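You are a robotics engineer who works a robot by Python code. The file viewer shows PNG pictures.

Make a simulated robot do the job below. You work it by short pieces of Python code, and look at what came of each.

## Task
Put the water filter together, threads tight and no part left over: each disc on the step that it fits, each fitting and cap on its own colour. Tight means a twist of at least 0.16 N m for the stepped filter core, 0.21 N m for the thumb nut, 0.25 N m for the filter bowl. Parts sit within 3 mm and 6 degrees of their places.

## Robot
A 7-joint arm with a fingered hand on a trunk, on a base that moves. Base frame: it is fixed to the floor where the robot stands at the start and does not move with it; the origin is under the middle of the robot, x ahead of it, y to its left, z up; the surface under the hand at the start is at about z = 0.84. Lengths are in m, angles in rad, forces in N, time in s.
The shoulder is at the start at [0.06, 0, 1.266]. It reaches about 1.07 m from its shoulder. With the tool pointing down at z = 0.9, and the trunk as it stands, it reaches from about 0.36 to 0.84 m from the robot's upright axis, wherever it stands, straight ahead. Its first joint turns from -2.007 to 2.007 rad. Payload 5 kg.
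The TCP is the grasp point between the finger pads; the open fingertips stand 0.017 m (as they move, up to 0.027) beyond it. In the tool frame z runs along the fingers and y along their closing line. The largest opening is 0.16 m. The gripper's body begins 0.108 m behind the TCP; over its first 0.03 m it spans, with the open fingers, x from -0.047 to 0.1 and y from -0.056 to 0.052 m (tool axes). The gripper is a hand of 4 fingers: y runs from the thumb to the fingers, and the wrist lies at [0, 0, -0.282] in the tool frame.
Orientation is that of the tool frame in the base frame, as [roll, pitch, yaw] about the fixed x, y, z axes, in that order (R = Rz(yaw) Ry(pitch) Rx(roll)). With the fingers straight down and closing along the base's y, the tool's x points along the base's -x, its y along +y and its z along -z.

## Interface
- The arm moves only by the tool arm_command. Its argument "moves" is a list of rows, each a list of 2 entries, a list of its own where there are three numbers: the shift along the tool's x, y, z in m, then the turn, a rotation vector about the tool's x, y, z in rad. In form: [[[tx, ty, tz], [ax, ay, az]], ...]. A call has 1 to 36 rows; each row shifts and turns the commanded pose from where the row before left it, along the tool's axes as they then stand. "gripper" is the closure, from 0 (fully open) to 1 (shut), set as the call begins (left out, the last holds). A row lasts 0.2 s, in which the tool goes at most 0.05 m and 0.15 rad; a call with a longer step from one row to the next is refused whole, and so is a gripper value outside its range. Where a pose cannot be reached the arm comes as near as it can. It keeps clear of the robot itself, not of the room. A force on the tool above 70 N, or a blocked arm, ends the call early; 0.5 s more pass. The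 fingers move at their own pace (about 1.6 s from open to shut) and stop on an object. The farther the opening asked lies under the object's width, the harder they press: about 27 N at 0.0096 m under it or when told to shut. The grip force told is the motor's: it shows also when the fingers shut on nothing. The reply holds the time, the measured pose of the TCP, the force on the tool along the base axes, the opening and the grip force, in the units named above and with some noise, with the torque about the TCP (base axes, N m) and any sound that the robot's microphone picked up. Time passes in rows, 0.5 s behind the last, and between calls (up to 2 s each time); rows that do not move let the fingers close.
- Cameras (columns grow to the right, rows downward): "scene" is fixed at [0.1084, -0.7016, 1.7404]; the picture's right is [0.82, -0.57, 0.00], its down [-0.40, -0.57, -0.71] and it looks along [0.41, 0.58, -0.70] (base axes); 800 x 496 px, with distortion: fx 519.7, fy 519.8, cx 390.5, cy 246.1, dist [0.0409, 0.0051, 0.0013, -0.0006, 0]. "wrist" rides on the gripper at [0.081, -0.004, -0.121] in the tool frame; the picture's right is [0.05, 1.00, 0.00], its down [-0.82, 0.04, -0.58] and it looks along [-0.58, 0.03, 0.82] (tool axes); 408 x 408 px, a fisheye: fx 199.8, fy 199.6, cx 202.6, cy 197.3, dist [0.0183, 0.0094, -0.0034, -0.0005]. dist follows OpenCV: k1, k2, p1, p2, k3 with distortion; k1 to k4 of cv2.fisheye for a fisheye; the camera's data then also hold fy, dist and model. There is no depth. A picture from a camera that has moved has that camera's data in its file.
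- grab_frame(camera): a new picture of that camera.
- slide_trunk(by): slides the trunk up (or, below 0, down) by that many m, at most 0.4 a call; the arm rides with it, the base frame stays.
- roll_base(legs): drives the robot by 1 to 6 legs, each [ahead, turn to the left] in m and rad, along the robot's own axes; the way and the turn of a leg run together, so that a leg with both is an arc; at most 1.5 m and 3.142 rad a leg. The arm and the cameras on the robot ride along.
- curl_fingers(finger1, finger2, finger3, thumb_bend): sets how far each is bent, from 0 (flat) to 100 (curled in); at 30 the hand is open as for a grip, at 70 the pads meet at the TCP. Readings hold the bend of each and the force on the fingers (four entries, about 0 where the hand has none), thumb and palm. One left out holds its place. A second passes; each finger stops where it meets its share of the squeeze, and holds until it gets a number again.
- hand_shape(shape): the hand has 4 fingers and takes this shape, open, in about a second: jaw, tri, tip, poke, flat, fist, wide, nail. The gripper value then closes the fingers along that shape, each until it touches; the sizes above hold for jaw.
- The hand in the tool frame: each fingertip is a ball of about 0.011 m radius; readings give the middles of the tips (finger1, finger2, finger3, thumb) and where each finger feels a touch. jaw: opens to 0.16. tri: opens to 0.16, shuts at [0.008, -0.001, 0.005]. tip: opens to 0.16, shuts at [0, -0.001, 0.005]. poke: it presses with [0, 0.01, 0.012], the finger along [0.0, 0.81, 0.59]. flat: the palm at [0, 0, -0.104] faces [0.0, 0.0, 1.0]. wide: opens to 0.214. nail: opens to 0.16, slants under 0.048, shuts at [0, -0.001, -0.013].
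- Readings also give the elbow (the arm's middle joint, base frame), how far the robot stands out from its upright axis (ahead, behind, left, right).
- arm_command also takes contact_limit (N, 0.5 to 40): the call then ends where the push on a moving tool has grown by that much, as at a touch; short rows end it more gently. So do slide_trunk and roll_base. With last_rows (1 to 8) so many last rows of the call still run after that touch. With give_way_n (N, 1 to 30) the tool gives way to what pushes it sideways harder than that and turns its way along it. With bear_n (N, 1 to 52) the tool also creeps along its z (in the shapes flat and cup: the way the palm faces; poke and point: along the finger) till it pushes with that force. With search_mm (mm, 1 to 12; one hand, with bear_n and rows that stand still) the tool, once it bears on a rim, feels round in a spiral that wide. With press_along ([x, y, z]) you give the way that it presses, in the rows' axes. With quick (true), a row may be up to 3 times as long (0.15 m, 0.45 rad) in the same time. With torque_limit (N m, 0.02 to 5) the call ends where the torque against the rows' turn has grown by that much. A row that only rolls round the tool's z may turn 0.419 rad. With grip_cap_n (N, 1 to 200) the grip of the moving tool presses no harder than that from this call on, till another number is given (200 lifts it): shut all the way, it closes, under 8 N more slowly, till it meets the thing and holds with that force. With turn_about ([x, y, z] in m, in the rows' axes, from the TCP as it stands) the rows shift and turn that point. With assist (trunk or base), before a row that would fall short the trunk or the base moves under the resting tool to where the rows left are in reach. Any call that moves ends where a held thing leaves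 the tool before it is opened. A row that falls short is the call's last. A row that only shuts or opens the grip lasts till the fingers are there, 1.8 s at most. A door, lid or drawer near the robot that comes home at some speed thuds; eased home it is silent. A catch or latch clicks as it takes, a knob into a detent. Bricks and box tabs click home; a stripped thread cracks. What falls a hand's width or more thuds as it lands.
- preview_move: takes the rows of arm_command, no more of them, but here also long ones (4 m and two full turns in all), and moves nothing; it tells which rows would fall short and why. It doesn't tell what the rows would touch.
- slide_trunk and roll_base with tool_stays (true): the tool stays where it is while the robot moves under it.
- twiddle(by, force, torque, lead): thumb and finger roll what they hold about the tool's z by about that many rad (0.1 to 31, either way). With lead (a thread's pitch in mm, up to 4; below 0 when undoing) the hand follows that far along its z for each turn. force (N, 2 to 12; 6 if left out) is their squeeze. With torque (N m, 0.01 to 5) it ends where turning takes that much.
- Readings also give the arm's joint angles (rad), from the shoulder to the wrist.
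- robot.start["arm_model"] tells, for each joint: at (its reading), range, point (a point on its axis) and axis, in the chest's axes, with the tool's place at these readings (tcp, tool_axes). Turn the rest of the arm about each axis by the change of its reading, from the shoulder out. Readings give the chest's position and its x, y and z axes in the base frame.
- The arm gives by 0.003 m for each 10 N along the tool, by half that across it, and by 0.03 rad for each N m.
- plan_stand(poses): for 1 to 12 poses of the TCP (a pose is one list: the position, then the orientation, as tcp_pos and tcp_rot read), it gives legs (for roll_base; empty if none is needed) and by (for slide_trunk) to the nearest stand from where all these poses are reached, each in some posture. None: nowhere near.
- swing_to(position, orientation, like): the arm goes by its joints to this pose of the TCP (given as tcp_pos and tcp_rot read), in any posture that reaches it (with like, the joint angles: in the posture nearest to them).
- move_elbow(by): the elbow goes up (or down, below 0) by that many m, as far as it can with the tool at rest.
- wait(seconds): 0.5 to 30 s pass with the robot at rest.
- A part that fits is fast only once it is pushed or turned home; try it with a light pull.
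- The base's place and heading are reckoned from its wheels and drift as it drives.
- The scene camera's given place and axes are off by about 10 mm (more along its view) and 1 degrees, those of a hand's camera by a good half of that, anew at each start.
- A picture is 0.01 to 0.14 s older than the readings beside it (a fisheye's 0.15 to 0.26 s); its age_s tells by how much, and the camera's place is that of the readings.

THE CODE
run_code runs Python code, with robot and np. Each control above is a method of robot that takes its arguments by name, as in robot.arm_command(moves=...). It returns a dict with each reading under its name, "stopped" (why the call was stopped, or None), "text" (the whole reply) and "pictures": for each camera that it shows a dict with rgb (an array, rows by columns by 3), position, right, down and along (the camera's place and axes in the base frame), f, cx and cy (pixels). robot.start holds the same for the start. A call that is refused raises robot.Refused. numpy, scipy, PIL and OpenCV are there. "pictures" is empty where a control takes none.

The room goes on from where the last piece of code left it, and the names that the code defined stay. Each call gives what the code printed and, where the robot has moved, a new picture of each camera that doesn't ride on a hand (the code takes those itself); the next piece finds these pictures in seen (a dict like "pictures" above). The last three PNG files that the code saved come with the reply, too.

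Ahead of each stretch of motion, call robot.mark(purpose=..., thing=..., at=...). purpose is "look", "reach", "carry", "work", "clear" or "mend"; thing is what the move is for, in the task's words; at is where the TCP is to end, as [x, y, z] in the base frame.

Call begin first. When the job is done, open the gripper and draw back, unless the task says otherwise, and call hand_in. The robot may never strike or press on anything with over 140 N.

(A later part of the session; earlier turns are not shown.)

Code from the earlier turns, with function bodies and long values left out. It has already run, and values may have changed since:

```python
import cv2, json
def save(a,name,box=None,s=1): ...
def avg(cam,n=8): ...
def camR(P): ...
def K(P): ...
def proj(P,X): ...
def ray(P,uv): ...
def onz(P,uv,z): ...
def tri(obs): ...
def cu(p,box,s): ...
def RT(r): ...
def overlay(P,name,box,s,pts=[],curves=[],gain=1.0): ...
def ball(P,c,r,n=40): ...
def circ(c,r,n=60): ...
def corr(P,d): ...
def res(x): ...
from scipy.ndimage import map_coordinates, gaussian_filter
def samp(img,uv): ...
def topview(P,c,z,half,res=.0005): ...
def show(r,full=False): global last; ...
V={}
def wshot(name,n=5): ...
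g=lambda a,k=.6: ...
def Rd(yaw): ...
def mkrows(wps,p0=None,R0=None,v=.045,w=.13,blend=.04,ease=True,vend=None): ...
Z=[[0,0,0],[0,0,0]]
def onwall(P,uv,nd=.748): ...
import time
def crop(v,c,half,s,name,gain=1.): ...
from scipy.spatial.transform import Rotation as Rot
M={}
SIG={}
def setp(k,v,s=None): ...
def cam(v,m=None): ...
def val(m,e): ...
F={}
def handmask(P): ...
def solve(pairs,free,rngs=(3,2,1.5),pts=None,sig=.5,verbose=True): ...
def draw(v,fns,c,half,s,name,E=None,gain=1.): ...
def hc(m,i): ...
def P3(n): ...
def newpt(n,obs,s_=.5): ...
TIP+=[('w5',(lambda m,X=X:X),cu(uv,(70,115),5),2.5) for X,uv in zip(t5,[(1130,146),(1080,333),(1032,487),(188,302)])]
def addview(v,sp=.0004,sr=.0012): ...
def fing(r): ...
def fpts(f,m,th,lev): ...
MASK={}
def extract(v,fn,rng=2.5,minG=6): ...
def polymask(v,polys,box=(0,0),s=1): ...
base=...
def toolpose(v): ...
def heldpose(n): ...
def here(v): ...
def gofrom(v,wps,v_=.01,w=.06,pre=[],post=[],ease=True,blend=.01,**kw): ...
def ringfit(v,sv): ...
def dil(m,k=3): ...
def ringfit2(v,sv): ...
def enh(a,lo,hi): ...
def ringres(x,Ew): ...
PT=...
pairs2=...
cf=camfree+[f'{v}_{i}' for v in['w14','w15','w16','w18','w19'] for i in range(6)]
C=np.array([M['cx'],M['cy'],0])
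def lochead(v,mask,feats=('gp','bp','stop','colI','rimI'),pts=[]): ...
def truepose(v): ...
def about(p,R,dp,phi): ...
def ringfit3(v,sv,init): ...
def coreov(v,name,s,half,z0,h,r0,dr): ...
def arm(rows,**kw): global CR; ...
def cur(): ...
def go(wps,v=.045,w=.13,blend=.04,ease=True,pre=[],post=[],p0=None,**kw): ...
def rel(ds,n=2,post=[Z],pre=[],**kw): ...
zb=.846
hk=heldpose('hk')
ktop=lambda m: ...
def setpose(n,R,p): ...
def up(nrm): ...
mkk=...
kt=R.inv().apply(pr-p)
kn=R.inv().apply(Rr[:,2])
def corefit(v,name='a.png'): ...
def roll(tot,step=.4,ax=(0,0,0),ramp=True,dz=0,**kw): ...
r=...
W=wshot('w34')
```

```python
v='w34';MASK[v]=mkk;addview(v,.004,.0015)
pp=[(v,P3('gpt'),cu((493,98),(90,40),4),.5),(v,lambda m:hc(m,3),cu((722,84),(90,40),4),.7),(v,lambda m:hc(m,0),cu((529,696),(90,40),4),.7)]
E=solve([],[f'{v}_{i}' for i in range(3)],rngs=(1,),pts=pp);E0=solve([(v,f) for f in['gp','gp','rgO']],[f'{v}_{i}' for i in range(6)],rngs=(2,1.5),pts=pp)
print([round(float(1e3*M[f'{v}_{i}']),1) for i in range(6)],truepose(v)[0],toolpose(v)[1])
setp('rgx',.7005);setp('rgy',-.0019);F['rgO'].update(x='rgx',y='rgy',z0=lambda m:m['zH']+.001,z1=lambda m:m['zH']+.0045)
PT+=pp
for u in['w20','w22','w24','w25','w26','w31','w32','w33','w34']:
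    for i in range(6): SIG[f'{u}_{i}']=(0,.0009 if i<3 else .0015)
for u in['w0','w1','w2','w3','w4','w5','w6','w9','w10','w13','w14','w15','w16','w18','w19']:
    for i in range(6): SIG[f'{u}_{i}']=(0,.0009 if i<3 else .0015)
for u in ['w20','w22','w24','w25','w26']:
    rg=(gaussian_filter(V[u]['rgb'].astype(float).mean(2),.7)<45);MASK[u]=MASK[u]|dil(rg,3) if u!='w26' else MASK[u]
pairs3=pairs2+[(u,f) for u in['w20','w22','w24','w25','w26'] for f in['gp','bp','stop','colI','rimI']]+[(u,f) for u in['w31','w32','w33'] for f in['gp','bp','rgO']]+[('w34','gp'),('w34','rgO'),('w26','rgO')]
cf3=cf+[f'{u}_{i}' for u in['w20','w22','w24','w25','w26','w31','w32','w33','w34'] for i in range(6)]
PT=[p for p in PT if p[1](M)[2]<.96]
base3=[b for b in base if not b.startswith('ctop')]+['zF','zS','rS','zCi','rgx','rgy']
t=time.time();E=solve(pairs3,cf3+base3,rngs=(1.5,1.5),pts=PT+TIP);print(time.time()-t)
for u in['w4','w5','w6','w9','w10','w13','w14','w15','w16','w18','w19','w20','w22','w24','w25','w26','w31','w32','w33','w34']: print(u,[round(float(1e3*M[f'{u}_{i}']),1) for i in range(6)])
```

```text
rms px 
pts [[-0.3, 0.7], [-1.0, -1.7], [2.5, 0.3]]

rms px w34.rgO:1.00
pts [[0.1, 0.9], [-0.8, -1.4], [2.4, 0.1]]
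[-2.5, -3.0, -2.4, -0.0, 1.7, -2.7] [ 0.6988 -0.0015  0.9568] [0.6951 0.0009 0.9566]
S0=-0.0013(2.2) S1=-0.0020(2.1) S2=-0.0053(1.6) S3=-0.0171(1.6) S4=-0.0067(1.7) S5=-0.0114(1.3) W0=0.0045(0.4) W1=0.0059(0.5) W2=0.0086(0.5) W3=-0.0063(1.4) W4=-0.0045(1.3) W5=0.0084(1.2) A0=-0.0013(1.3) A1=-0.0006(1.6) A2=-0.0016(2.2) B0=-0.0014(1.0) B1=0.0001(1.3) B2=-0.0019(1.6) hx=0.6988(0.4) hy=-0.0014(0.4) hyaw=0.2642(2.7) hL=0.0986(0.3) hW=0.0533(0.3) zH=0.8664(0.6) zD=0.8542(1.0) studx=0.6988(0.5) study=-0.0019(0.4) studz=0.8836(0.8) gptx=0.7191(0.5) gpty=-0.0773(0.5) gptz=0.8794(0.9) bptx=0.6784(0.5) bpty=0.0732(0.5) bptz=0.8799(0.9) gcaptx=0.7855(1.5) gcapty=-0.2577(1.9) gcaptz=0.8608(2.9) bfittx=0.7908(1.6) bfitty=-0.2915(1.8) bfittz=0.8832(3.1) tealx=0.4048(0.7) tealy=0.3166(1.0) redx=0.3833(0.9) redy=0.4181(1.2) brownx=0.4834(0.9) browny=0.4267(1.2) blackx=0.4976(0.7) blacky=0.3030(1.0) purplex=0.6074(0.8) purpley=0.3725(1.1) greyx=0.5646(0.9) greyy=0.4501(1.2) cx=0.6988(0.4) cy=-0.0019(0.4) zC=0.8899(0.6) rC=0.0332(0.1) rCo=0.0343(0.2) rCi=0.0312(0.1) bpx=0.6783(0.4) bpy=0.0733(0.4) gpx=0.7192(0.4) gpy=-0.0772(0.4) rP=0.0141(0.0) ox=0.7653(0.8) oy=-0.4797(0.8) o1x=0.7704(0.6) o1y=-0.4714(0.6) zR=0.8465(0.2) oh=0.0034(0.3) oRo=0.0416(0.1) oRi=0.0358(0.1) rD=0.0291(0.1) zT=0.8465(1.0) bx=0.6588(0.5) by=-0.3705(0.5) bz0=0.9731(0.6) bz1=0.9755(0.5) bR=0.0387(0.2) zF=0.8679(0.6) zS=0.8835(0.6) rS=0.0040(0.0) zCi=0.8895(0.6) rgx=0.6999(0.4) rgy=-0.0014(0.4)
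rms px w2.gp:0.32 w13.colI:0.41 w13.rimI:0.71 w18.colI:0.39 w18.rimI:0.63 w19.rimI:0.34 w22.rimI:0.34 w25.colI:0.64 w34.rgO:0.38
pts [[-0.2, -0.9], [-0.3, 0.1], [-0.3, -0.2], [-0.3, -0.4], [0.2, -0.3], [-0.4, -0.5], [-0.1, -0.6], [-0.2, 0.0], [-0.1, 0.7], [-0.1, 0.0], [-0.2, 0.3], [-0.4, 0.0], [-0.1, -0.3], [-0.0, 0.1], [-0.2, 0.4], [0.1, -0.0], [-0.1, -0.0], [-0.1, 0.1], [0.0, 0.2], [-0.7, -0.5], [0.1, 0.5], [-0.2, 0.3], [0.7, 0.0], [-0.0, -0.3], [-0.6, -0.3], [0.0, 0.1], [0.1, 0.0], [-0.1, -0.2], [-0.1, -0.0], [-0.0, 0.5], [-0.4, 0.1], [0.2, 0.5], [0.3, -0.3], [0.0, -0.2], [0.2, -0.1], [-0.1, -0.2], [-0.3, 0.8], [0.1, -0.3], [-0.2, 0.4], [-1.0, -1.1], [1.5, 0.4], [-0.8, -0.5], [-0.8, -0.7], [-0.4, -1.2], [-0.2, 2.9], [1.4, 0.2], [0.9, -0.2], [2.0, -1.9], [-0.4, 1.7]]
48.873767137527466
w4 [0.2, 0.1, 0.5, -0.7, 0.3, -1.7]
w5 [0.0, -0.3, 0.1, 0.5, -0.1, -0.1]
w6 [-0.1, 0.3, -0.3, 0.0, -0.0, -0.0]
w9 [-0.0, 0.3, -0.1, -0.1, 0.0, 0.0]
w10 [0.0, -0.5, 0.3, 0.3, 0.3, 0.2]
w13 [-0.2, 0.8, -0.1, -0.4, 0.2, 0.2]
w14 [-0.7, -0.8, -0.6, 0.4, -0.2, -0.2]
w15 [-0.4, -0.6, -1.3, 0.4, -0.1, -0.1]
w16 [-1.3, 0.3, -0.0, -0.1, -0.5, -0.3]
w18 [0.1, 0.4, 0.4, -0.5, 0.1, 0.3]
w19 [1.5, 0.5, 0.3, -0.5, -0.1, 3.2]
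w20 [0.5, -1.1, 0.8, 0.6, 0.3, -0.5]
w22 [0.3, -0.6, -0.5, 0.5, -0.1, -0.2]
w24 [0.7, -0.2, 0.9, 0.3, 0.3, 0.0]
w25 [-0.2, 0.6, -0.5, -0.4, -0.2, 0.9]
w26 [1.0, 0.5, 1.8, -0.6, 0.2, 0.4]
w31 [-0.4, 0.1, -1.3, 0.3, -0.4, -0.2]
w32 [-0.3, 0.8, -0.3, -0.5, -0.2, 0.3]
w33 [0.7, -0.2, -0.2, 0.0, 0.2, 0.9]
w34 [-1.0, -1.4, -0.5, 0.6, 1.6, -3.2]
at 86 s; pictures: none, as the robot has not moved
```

```python
dWc=np.array([M[f'W{i}'] for i in range(6)]);dSc=np.array([M[f'S{i}'] for i in range(6)]);C=np.array([M['cx'],M['cy'],0])
r=show(robot.twiddle(by=12.5,force=8,torque=.2,lead=1.75));fing(r);print(r['joint angles'])
CR=Rot.from_euler('xyz',r['tcp_rot'])
def coreheight(v,name='a.png',mask=None):
    W=wshot(v);MASK[v]=mkk if mask is None else mask;addview(v,.003,.0015)
    solve([(v,f) for f in['gp','gp','bp','rgO']],[f'{v}_{i}' for i in range(6)],rngs=(4,3,2,1.5),pts=[],verbose=False)
    E0=solve([(v,f) for f in['gp','gp','bp','rgO']],[f'{v}_{i}' for i in range(6)],rngs=(1.5,),pts=[],verbose=False)
    p,R=truepose(v);print('tcp',p,'axis in tool',R.inv().apply(C+[0,0,p[2]]-p))
    overlay(V[v],name,(120,50,280,250),6,[e['q'] for e in E0],[proj(cam(v),np.array([C+[0,0,z] for z in np.arange(.985,1.0,.005)]))],1.1)
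coreheight('w35')
```

```text
t 154.9 pos [0.7004, -0.0013, 0.9503] rot [3.133, 0.008, -1.085] F [0.4, -0.2, 0.1] M [-0.01, 0.01, -0.01] op 0.0257 gf 0.0  
   > mean force: [-0.17, -0.24, -0.06]
   > stops so far: 1
   > strokes: 9
  tips [[0.03, 0.1239, -0.0151], [-0.0002, 0.0229, 0.0064], [-0.0304, 0.1243, -0.0138], [0.0008, -0.0257, 0.0046]] ff [0.1, 0.0, 0.0, 0.0, 0.1, 0.0] bend [2.0, 64.0, 2.0, 63.0]
[-1.192, 1.018, -1.197, 1.738, 0.637, 1.393, 1.6]
tcp [ 0.6991 -0.0014  0.95  ] axis in tool [0.0003 0.0006 0.    ]
at 155 s; pictures: scene, a.png
```

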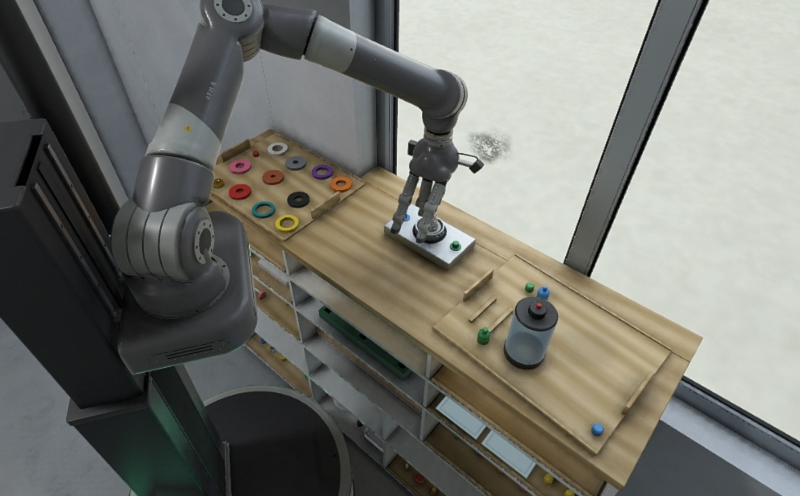

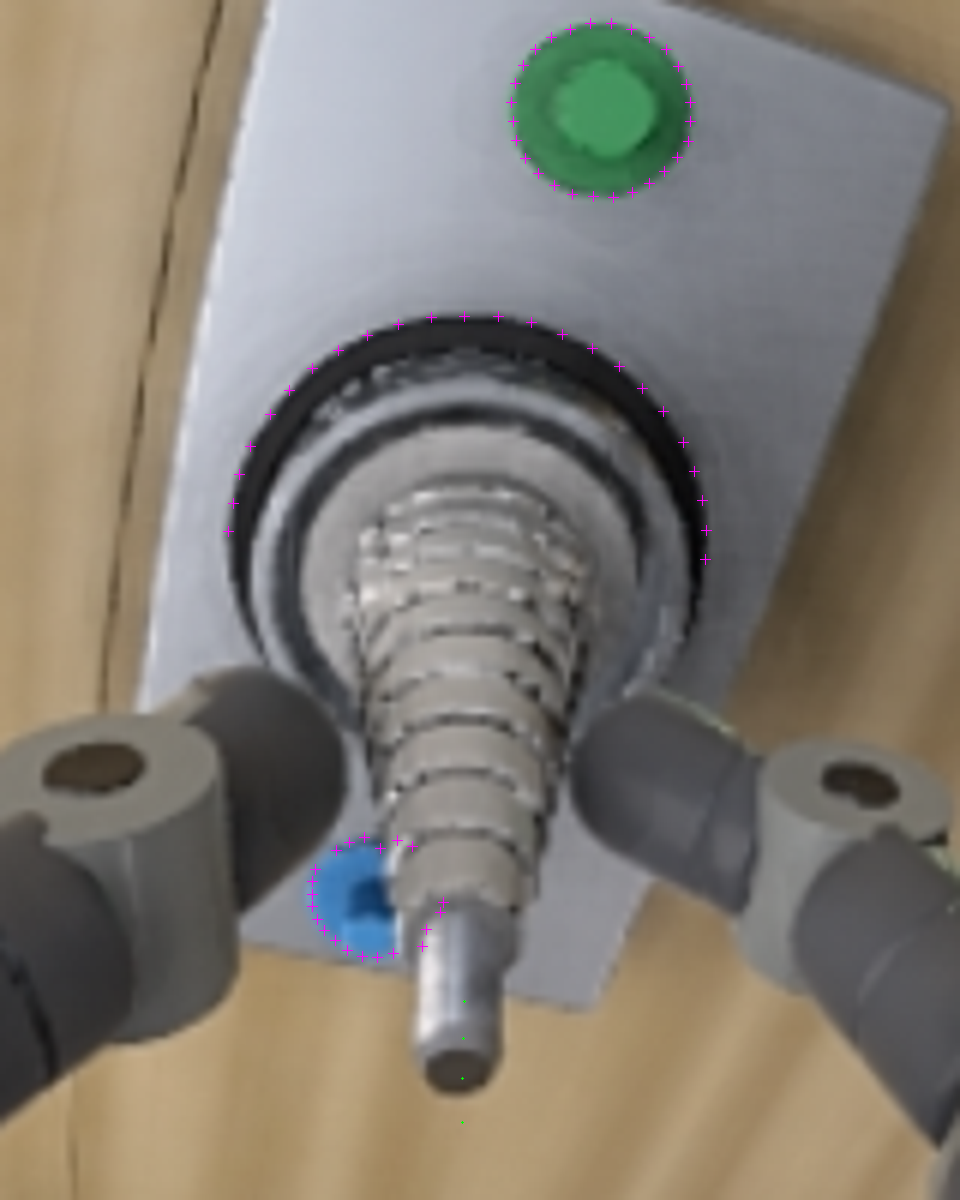

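```python
print(r['text'])
def topz(v,uv):
    P=cam(v);d=ray(P,uv)[0];t=((C-P['position'])[:2]@d[:2])/(d[:2]@d[:2]);X=P['position']+t*d;return X-C
print(topz('w35',cu((459,1070),(120,50),6)),topz('w34',cu((401,722),(90,40),4)))
print('seated top would be',M['zH']+M['ctopz']-.846)
```

```text
clock: 154.9
tcp_pos: [0.7004, -0.0013, 0.9503]
tcp_rot: [3.133, 0.008, -1.085]
contact_force: [0.4, -0.2, 0.1]
mean force: [-0.17, -0.24, -0.06]
moment: [-0.01, 0.01, -0.01]
opening: 0.0257
grasp_force: 0.0
shape: tip
bend: [2.0, 64.0, 2.0, 63.0]
finger forces: [0.1, 0.0, 0.0, 0.0, 0.1, 0.0]
fingertips: [[0.03, 0.1239, -0.0151], [-0.0002, 0.0229, 0.0064], [-0.0304, 0.1243, -0.0138], [0.0008, -0.0257, 0.0046]]
joint angles: [-1.192, 1.018, -1.197, 1.738, 0.637, 1.393, 1.6]
elbow: [0.3902, 0.1977, 1.3683]
trunk travel left (down, up): [-0.787, 0.203]
robot x, y, heading: [0.0886, -0.0161, -0.33]
stands out: [0.666, 0.302, 0.384, 0.345]
chest position: [0.0858, -0.015, 1.177]
chest axes: [[0.9456, -0.3254, -0.0001], [0.3254, 0.9456, -0.0002], [0.0001, 0.0002, 1.0]]
stops so far: 1
fingers rolled: 12.497
strokes: 9
[0.0003 0.0001 0.994 ] [0.001  0.0004 0.9974]
seated top would be 0.9909483462015592
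at 155 s; pictures: none, as the robot has not moved
```

```python
r=roll(-5.45,.41,(0,0,0),dz=.005,gripper=.76);fing(r);print(r['joint angles'],r['elbow'])
coreheight('w36')
```

```text
t 158.4 pos [0.6993, -0.0014, 0.9452] rot [3.129, -0.001, -1.916] F [-0.8, -0.6, -0.7] M [0.02, -0.02, -0.03] op 0.0382 gf 0.0  
   > stops so far: 1
   q7 -2.902 Mz -0.03
  tips [[0.03, 0.1245, -0.015], [0.0, 0.0301, 0.0065], [-0.0304, 0.1237, -0.0156], [0.0003, -0.0317, 0.0037]] ff [0.0, 0.0, 0.0, 0.0, 0.0, 0.0] bend [1.0, 60.0, 2.0, 60.0]
[-0.276, 0.609, 0.147, 1.742, -0.361, 0.944, -2.902] [0.3966, -0.043, 1.4713]
tcp [ 0.6979 -0.0014  0.9437] axis in tool [ 0.0002 -0.001  -0.    ]
at 158 s; pictures: scene, a.png
```

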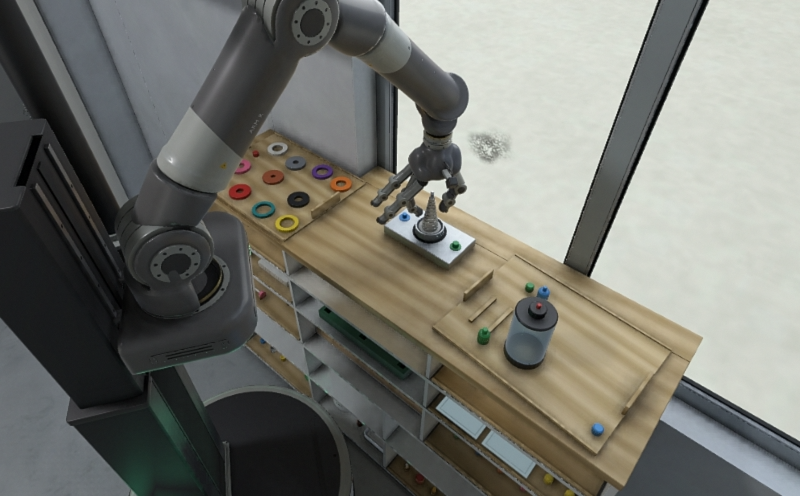

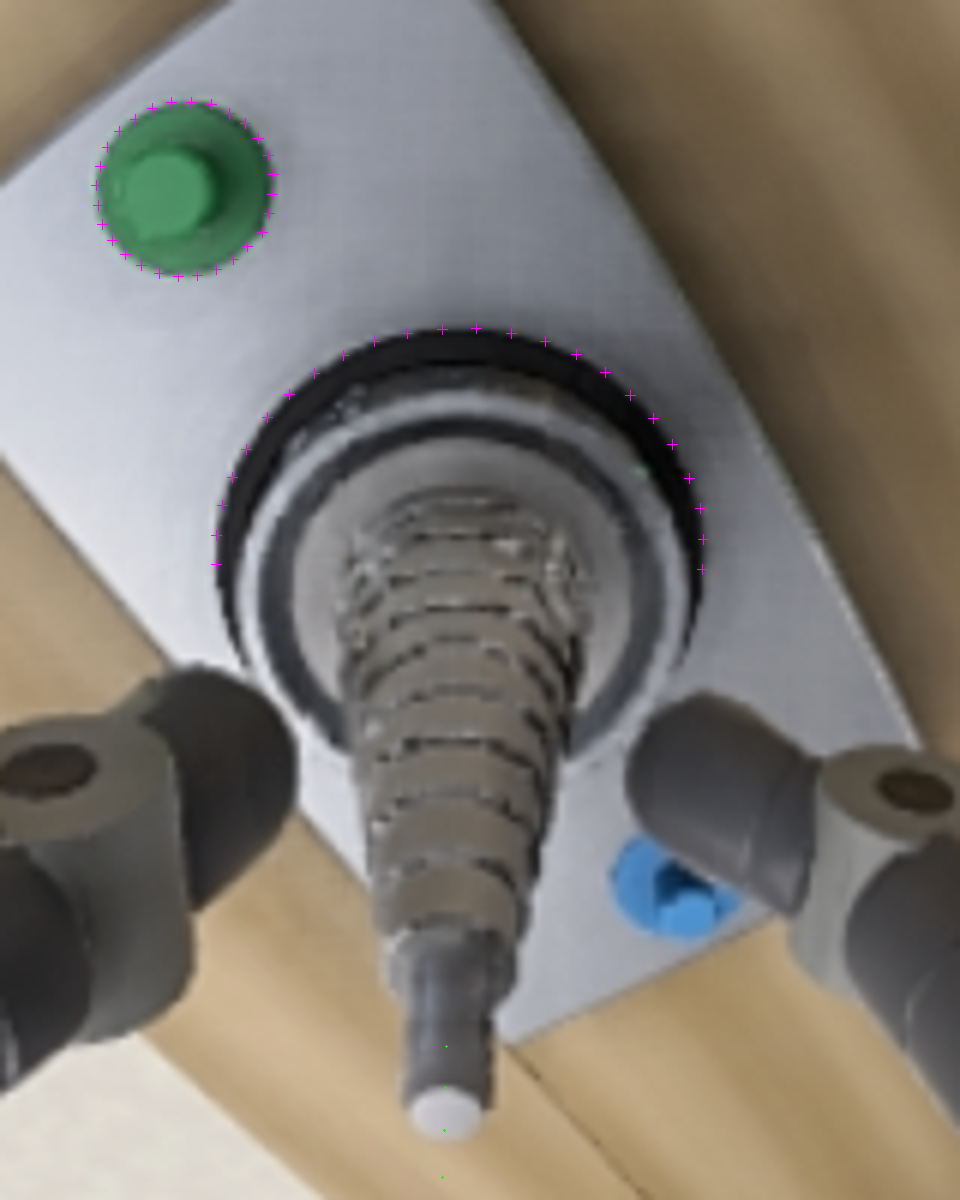

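```python
r=arm([Z],gripper=1.0,grip_cap_n=14);fing(r)
r=roll(6.1,.38,(0,-.0015,0),bear_n=3,torque_limit=.14);fing(r);print(r['joint angles'],r['elbow'])
coreheight('w37')
```

```text
t 159.9 pos [0.6988, -0.002, 0.9448] rot [3.13, -0.002, -1.918] F [0.7, -1.0, 0.4] M [0.0, 0.0, 0.0] op 0.0212 gf 13.7  
   > mean force: [0.08, -0.12, 0.3]
   > touch: [-, [0.0001, 0.0118, 0.0063], -, [0.0003, -0.0129, 0.0038]]
   > stops so far: 1
  tips [[0.0299, 0.1132, -0.0065], [0.0, 0.0197, 0.0055], [-0.0294, 0.113, -0.005], [-0.0002, -0.0222, 0.0038]] ff [0.0, 12.1, 0.0, 0.0, 12.6, 0.0] bend [11.0, 65.0, 12.0, 65.0]
t 164.0 pos [0.7005, -0.0063, 0.9388] rot [-3.124, 0.003, 1.589] F [-0.7, -0.2, -0.4] M [0.0, 0.01, -0.01] op 0.0055 gf 13.9 STOP: stopped in row 10: the held thing left the tool; the commanded pose is now the measured one
   > stops so far: 1
   > stopped in row 10: the held thing left the tool; the commanded pose is now the measured one
   q7 -0.504 Mz -0.01
  tips [[0.031, 0.0946, 0.0054], [0.0001, 0.0054, 0.0027], [-0.0298, 0.093, 0.004], [-0.0001, -0.0123, 0.0021]] ff [0.1, 0.0, 0.1, 0.0, 0.1, 0.0] bend [27.0, 73.0, 28.0, 69.0]
[-0.716, 0.665, -0.445, 1.733, 0.101, 0.986, -0.504] [0.3952, 0.0521, 1.4622]
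tcp [ 0.7038 -0.0076  0.9387] axis in tool [ 0.0058 -0.0049  0.0001]
at 164 s; pictures: scene, a.png
```

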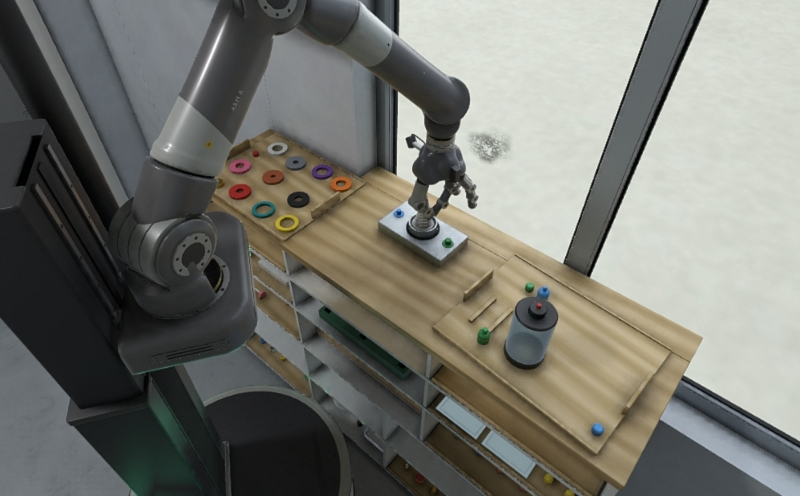

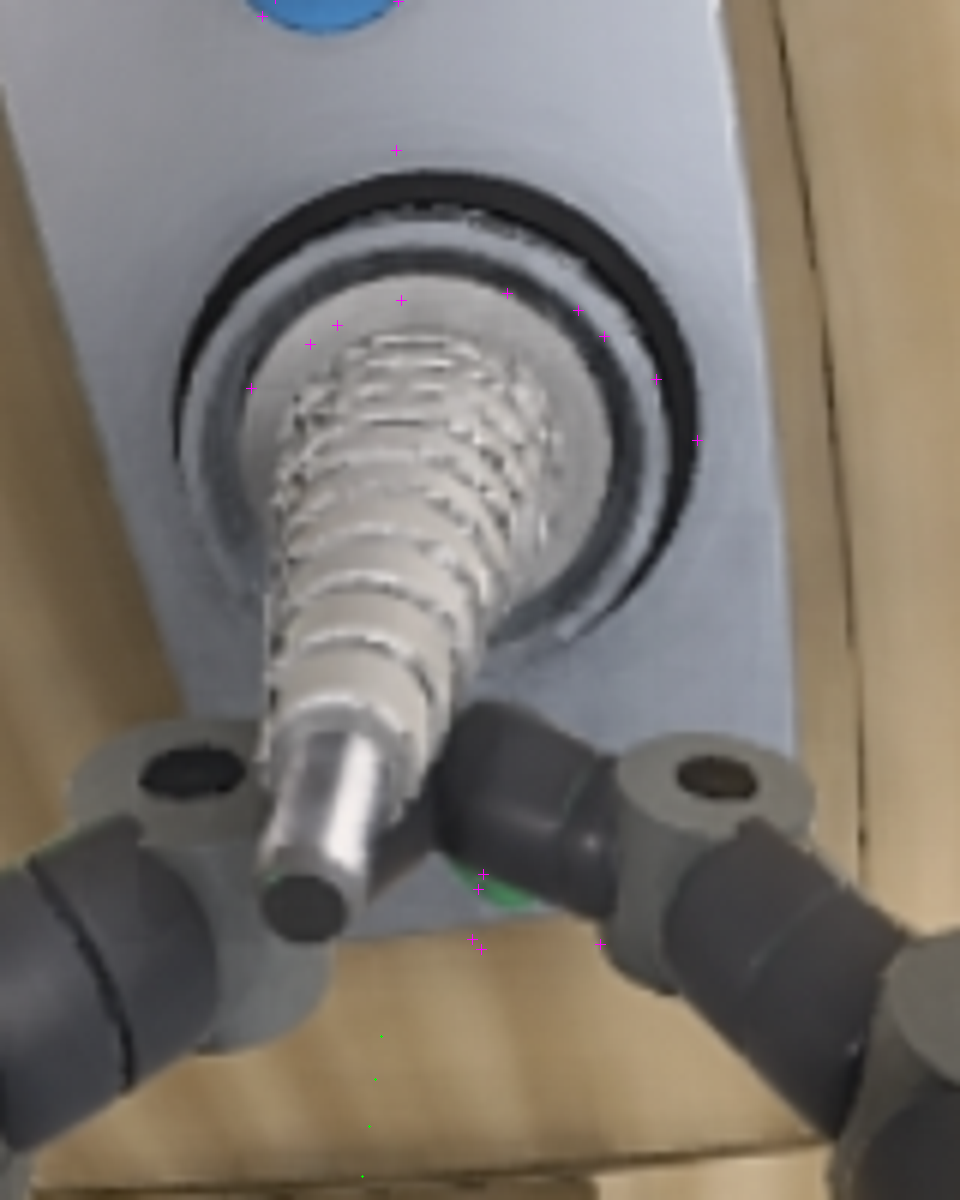

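```python
M0=dict(M)
HY0=np.arctan2(M['bpy']-M['gpy'],M['bpx']-M['gpx'])-np.pi/2;print(HY0)
def hrel(x,y): return Rot.from_euler('z',-HY0).apply([x-M0['cx'],y-M0['cy'],0])[:2]
oB,oG,oR_,oH=hrel(M['bpx'],M['bpy']),hrel(M['gpx'],M['gpy']),hrel(M['rgx'],M['rgy']),hrel(M['hx'],M['hy']);print(oB,oG,oR_,oH)
setp('Hx',M['cx']);setp('Hy',M['cy']);setp('Ha',HY0)
def hw(m,o,z=0.):
    c,s=np.cos(m['Ha']),np.sin(m['Ha']);return np.array([m['Hx']+c*o[0]-s*o[1],m['Hy']+s*o[0]+c*o[1],z])
def hf(o,**k): return dict(x=lambda m:hw(m,o)[0],y=lambda m:hw(m,o)[1],**k)
zH=M['zH']
F['B']=hf(oB,k='circ',z1=M['zF'],r=M['rP'],n=28);F['G']=hf(oG,k='circ',z1=M['zF'],r=M['rP'],n=28)
F['RG']=hf(oR_,k='cyl',z0=zH+.001,z1=zH+.0045,r=M['oRo'],side='notfar',n=48)
F['RIM']=hf((0,0),k='bright',z1=M['zC'],r=M['rC'],w=18)
def HC(m,i): a,b=[(-1,1),(1,1),(1,-1),(-1,-1)][i];return hw(m,oH+[a*M0['hW'],b*M0['hL']],zH)
for i in range(4): F[f'HE{i}']=dict(k='seg',ends=(lambda m,i=i:(HC(m,i),HC(m,(i+1)%4))))
def colblob(v,col,near,rad=25):
    a=V[v]['rgb'].astype(float);R_,G_,B_=a[...,0],a[...,1],a[...,2]
    m=dict(g=(G_>R_+25)&(G_>B_+10),b=(B_>R_+45)&(B_>G_+12),r=(R_>G_*1.9)&(R_>B_*1.9)&(R_>60))[col]
    yy,xx=np.nonzero(m);k=np.hypot(xx-near[0],yy-near[1])<rad;return np.array([xx[k].mean(),yy[k].mean()]),k.sum()
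V['s37']=avg('scene',8)
ref={c:colblob('s0',c,proj(cam('s0'),hw(M,o,.872))[0],14)[0]-proj(cam('s0'),hw(M,o,.872))[0] for c,o in[('g',oG),('b',oB)]};print(ref)
def headscene(sv):
    pts=[(sv,(lambda m,o=o:hw(m,o,.872)),colblob(sv,c,proj(cam(sv),hw(M,o,.872))[0],16)[0]-ref[c],.3) for c,o in[('g',oG),('b',oB)]]
    solve([],['Hx','Hy','Ha'],rngs=(1,),pts=pts);return pts
spts=headscene('s37')
W=wshot('w37');addview('w37',.003,.0015);MASK.pop('w37')
overlay(V['w37'],'a.png',(0,0,408,408),3,[],[proj(cam('w37'),fpts(F[f],M,np.linspace(0,6.28,50),np.ones(50,bool))) for f in['B','G','RG']],1.1)
save(g(V['s37']['rgb'],.8),'b.png',(365,150,495,275),8)
```

```text
0.2653846271201421
[-0.0001  0.078 ] [-0.0001 -0.078 ] [0.0012 0.0002] [0.0002 0.0005]
{'g': array([-0.0263,  0.3247]), 'b': array([-0.0445,  0.6388])}
Hx=0.6918(0.6) Hy=0.0159(0.7) Ha=0.2360(8.0)
rms px 
pts [[-0.1, -0.1], [0.1, 0.1]]
at 164 s; pictures: a.png, b.png
```

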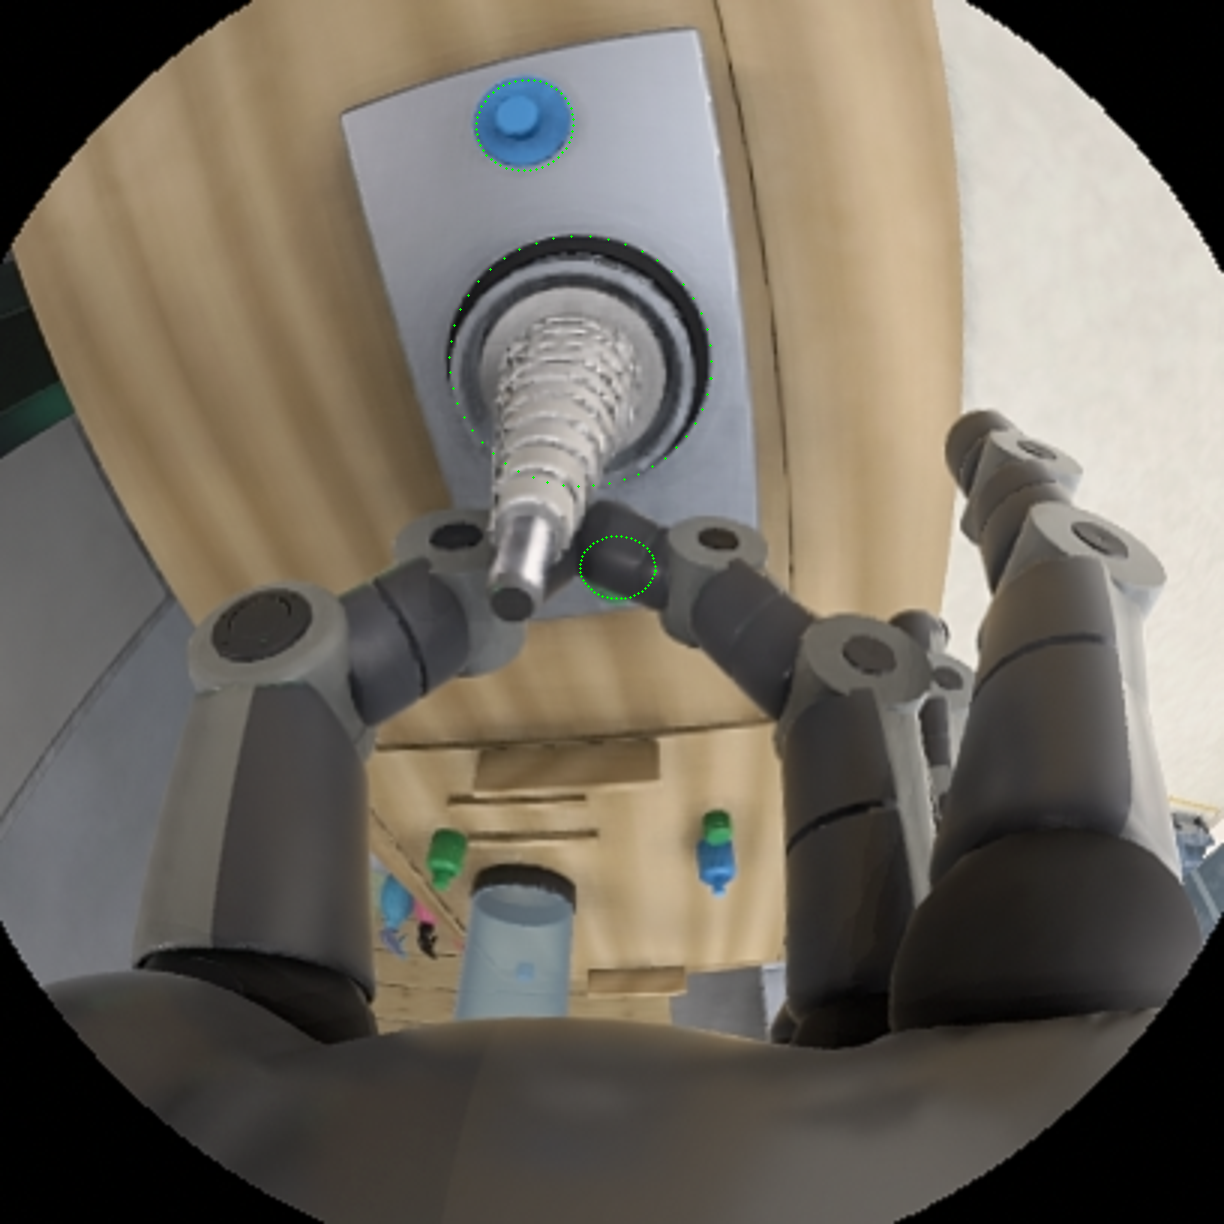

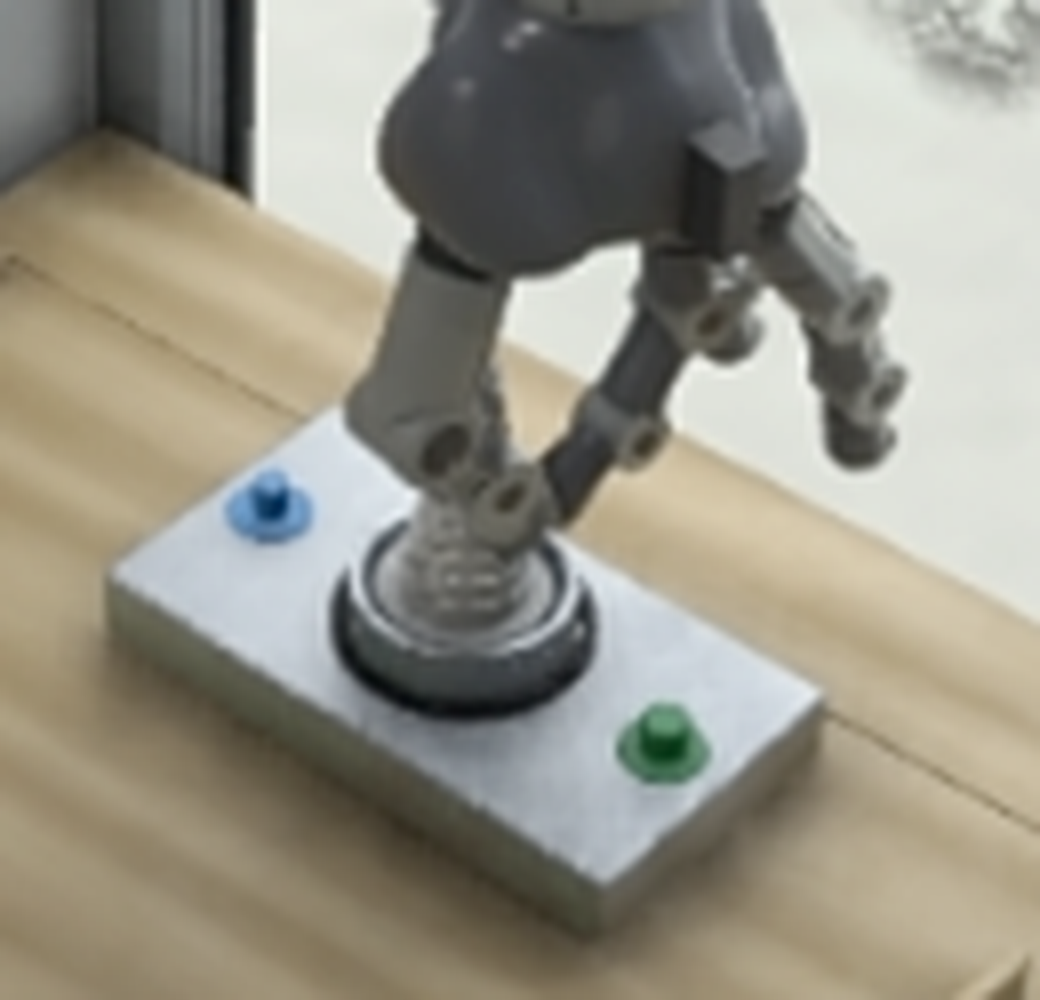

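```python
def locate(v,feats=('B','G','RG'),extra=[],pts=[],rngs=(4,2.5,1.5),verbose=True):
    "head pose in the frame of this view's own readings"
    for i in range(6): M[f'{v}_{i}']=0.
    SIG[f'{v}_0']=SIG[f'{v}_1']=SIG[f'{v}_2']=(0,.001)
    for i in(3,4,5): SIG[f'{v}_{i}']=(0,.0015)
    E=solve([(v,f) for f in feats],['Hx','Hy','Ha']+[f'{v}_{i}' for i in range(6)]+extra,rngs=rngs,pts=pts,verbose=verbose)
    global C;C=np.array([M['Hx'],M['Hy'],0]);return E
setp('Kz',.869)
for i in range(10): F[f'K{i}']=hf((0,0),k='dark',z1=(lambda m,i=i:m['Kz']+M['sz0']-zb+M['sh']*i),r=M['sr0']-M['sdr']*i,side='near',w=10,n=40,minG=3)
F['KF']=hf((0,0),k='circ',z1=lambda m:m['Kz']+M['corz']-zb,r=M['corR'],n=48)
KH=M['ctopz']-zb
KT=lambda m:hw(m,(0,0),m['Kz']+KH)
polymask('w37',[[(130,640),(380,520),(480,500),(490,400),(640,400),(640,490),(780,510),(1224,400),(1224,1224),(130,1224)]],(0,0),3)
pts=[('w37',KT,cu((304,908),(120,50),6),.3),('w37',lambda m:HC(m,0),cu((342,113),(0,0),3),.8),('w37',lambda m:HC(m,1),cu((697,29),(0,0),3),.8)]
E=locate('w37',('B','B','RG','KF'),['Kz'],pts)
draw('w37',['B','RG','KF'],C+[0,0,.9],110,5,'a.png',E)
p,R=truepose('w37');print(p,R.inv().apply(C+[0,0,p[2]]-p))
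```

```text
Hx=0.6915(1.0) Hy=0.0168(1.0) Ha=0.2398(2.5) Kz=0.8694(0.6)
rms px w37.RG:0.78
pts [[0.0, -0.1], [-0.5, -0.3], [-0.9, -0.8]]
[ 0.7008 -0.0082  0.9388] [ 0.0252 -0.0088  0.0001]
at 164 s; pictures: a.png
```

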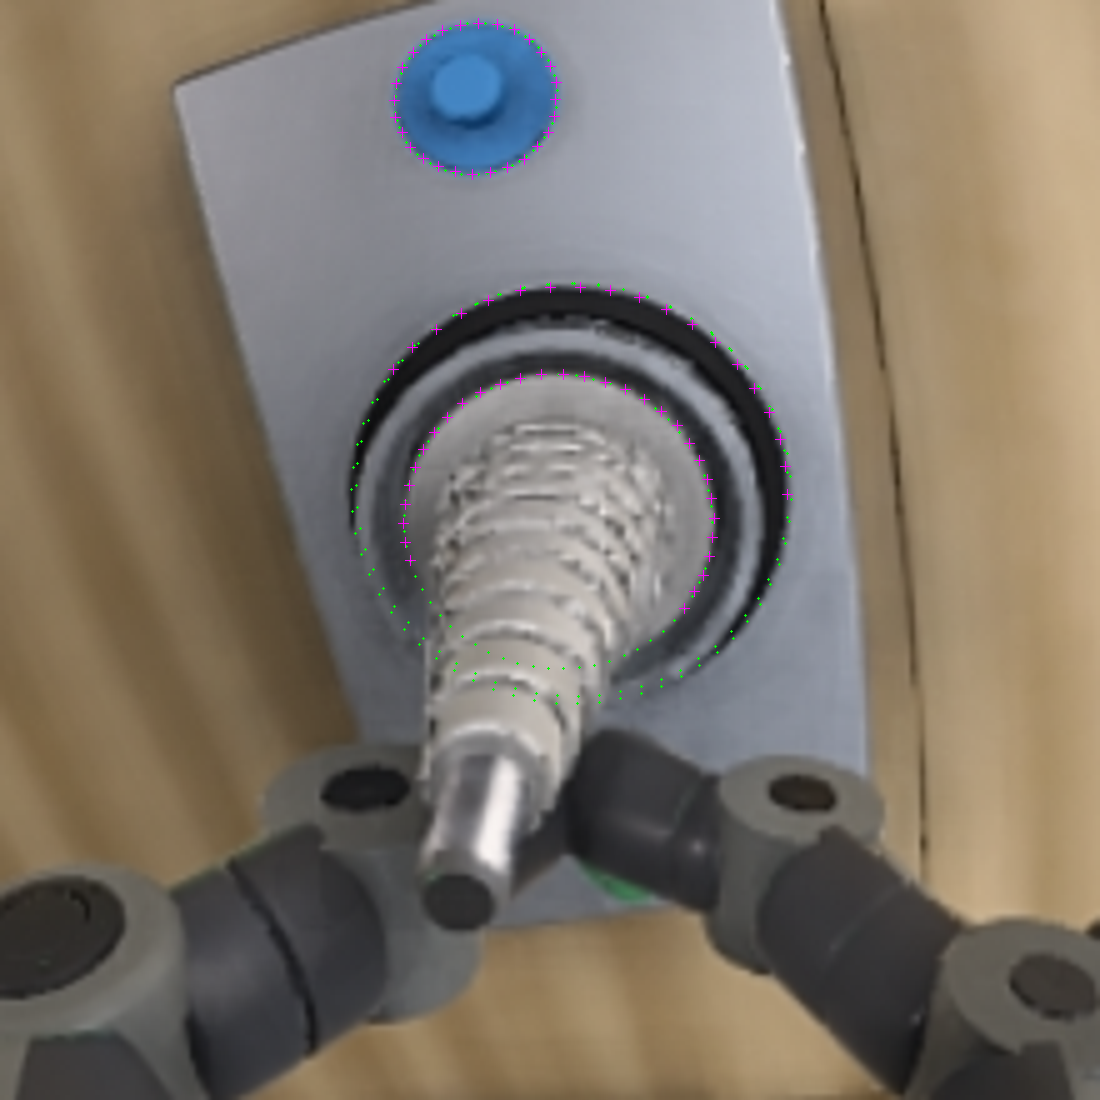

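```python
robot.mark(purpose='mend',thing='stepped filter core',at=[C[0],C[1],0.917])
CR=Rot.from_euler('xyz',last['tcp_rot'])
p,R=truepose('w37')
r=arm([[[-.002,0,0],[0,0,0]],Z,Z],gripper=.62)
p=p+R.apply([-.002,0,0])
Rk=Rd(.9)
wps=[(C+[0,0,.935],Rd(-1.3)),(C+[0,0,.925],Rd(-.2)),(C-Rk.apply([0,-.0012,0])+[0,0,.917],Rk)]
r=go(wps,v=.012,w=.145,p0=p,blend=.005,post=[Z]);fing(r);print(r['joint angles'])
def tipmask(v):
    "hand silhouette for the tip shape, from the fingertip readings"
    P=corr(V[v],dWc);R_,p_=toolpose(v);t=np.array(V[v]['r']['fingertips']);m=np.zeros((408,408),np.uint8)
    def cap(a,b,r):
        for u in np.linspace(0,1,8): cv2.fillPoly(m,[ball(P,p_+R_@(a+(b-a)*u),r).round().astype(np.int32)],1)
    for tip,sg,r in[(t[1],1,.0125),(t[3],-1,.014)]:
        k1=tip+[0,sg*.02,-.021];k2=np.array([0,sg*.072,-.04])
        cap(tip,k1,r);cap(k1,k2,r+.004);cap(k2,np.array([0,sg*.05,-.1]),r+.008)
    for i in(0,2): cap(t[i],np.array([t[i][0],.05,-.1]),.017)
    return m>0
def headshot(v,feats=('B','G','RG','KF'),extra=[],pts=[],name='a.png',half=100):
    wshot(v);addview(v);MASK[v]=tipmask(v)
    E=locate(v,feats,extra,pts)
    p,R=truepose(v);print('true tcp',p,'axis in tool',R.inv().apply(C+[0,0,p[2]]-p))
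    P=cam(v);cs=[np.argwhere(MASK[v]&~cv2.erode(MASK[v].astype(np.uint8),np.ones((3,3))).astype(bool))[::4,::-1]]
    overlay(P,name,(200-half-20,60,200+half+20,290),5,[e['q'] for e in E]+[proj(P,KT(M))],cs,1.1);return p,R
p,R=headshot('w38')
```

```text
t 165.1 pos [0.6997, -0.0105, 0.9394] rot [-3.125, 0.003, 1.587] F [-0.1, 0.5, 1.0] M [0.03, 0.01, 0.02] op 0.0588 gf 0.2  
   > mean force: [0.15, -0.06, 0.05]
   > stops so far: 1
t 169.2 pos [0.6906, 0.0166, 0.917] rot [-3.137, -0.002, -2.245] F [-0.5, -1.1, -0.2] M [0.01, -0.03, -0.03] op 0.059 gf 0.2  
   > stops so far: 1
  tips [[0.0302, 0.1253, -0.0144], [0.0005, 0.0402, 0.0063], [-0.0302, 0.1243, -0.0152], [-0.0002, -0.0421, 0.0038]] ff [0.0, 0.0, 0.0, 0.0, 0.0, 0.0] bend [1.0, 55.0, 2.0, 55.0]
[-0.297, 0.635, 0.164, 1.789, -0.372, 0.845, -2.478]
Hx=0.6908(1.0) Hy=0.0162(1.0) Ha=0.2655(2.2)
rms px 
pts []
true tcp [0.6896 0.0177 0.9169] axis in tool [ 0.0004 -0.0019  0.    ]
at 169 s; pictures: scene, a.png
```

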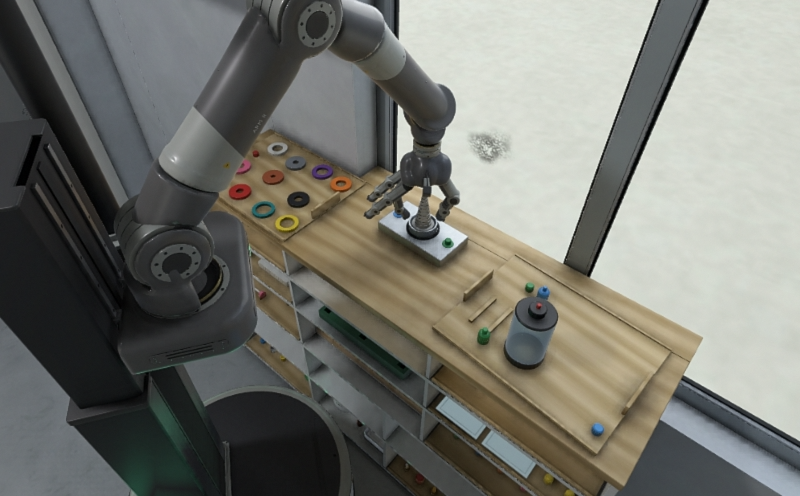

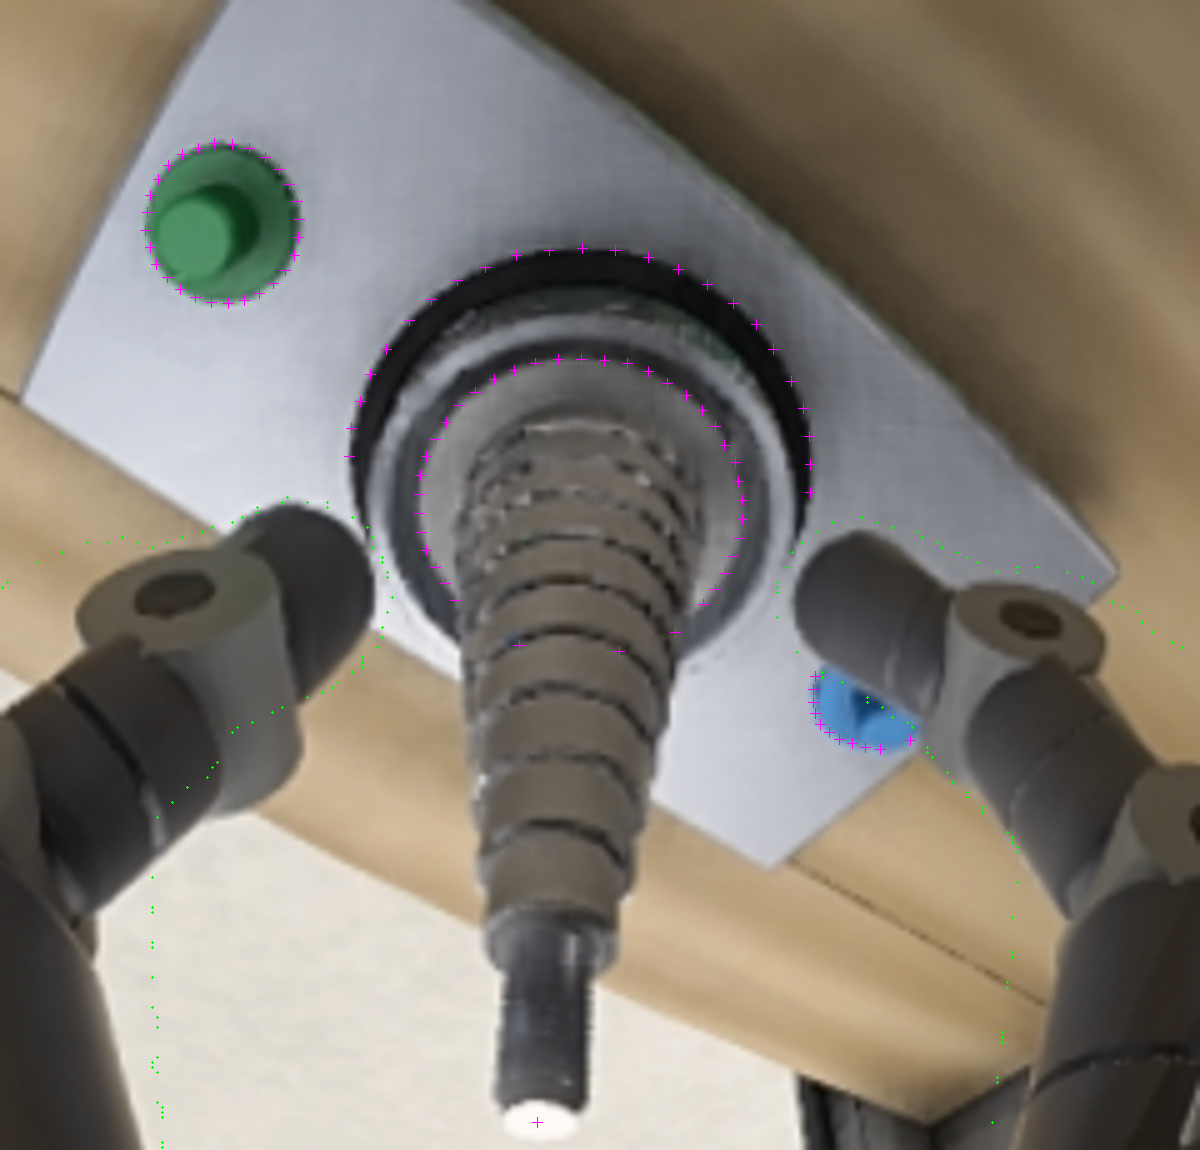

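```python
robot.mark(purpose='work',thing='stepped filter core',at=[C[0],C[1],0.916])
r=arm([Z],gripper=1.0,grip_cap_n=13);fing(r)
r=roll(2.4,.15,(0,-.0015,0),bear_n=4,torque_limit=.2);fing(r)
V['s39']=avg('scene',6);headscene('s39')
p,R=headshot('w39',extra=['Kz'])
```

```text
t 170.9 pos [0.6905, 0.0166, 0.917] rot [-3.138, 0.0, -2.249] F [0.1, -0.7, 0.3] M [-0.01, -0.01, 0.0] op 0.0295 gf 9.8  
   > mean force: [0.39, -0.17, 0.03]
   > touch: [-, [-0.0008, 0.0159, 0.0058], -, [-0.0011, -0.0182, 0.005]]
   > stops so far: 1
  tips [[0.0303, 0.1198, -0.0098], [-0.0002, 0.0238, 0.0062], [-0.0294, 0.1202, -0.0113], [0.0002, -0.0294, 0.0038]] ff [0.0, 6.0, 0.0, 0.0, 7.4, 0.1] bend [6.0, 64.0, 6.0, 62.0]
t 172.4 pos [0.689, 0.0162, 0.9164] rot [3.14, -0.001, -2.675] F [-1.7, -3.4, 0.5] M [0.03, 0.01, 0.04] op 0.0291 gf 13.1 STOP: stopped in row 5: the torque grew by the amount asked; the commanded pose is now the measured one
   > touch: [-, [-0.0017, 0.0164, 0.006], -, [0.0005, -0.0185, 0.004]]
   > stops so far: 1
   > stopped in row 5: the torque grew by the amount asked; the commanded pose is now the measured one
   q7 -2.11 Mz 0.04
  tips [[0.0298, 0.0946, 0.0051], [0.001, 0.023, 0.0062], [-0.0298, 0.0951, 0.0049], [0.0005, -0.0282, 0.004]] ff [0.0, 11.9, 0.0, 0.0, 13.3, 0.0] bend [27.0, 64.0, 26.0, 62.0]
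Hx=0.6922(0.6) Hy=0.0162(0.7) Ha=0.2315(8.0)
rms px 
pts [[-0.1, -0.2], [0.1, 0.2]]
Hx=0.6919(1.0) Hy=0.0160(1.0) Ha=0.2387(2.3) Kz=0.8695(0.4)
rms px w39.KF:0.31
pts []
true tcp [0.6905 0.0172 0.915 ] axis in tool [-0.0007 -0.0016  0.    ]
at 172 s; pictures: scene, a.png
```

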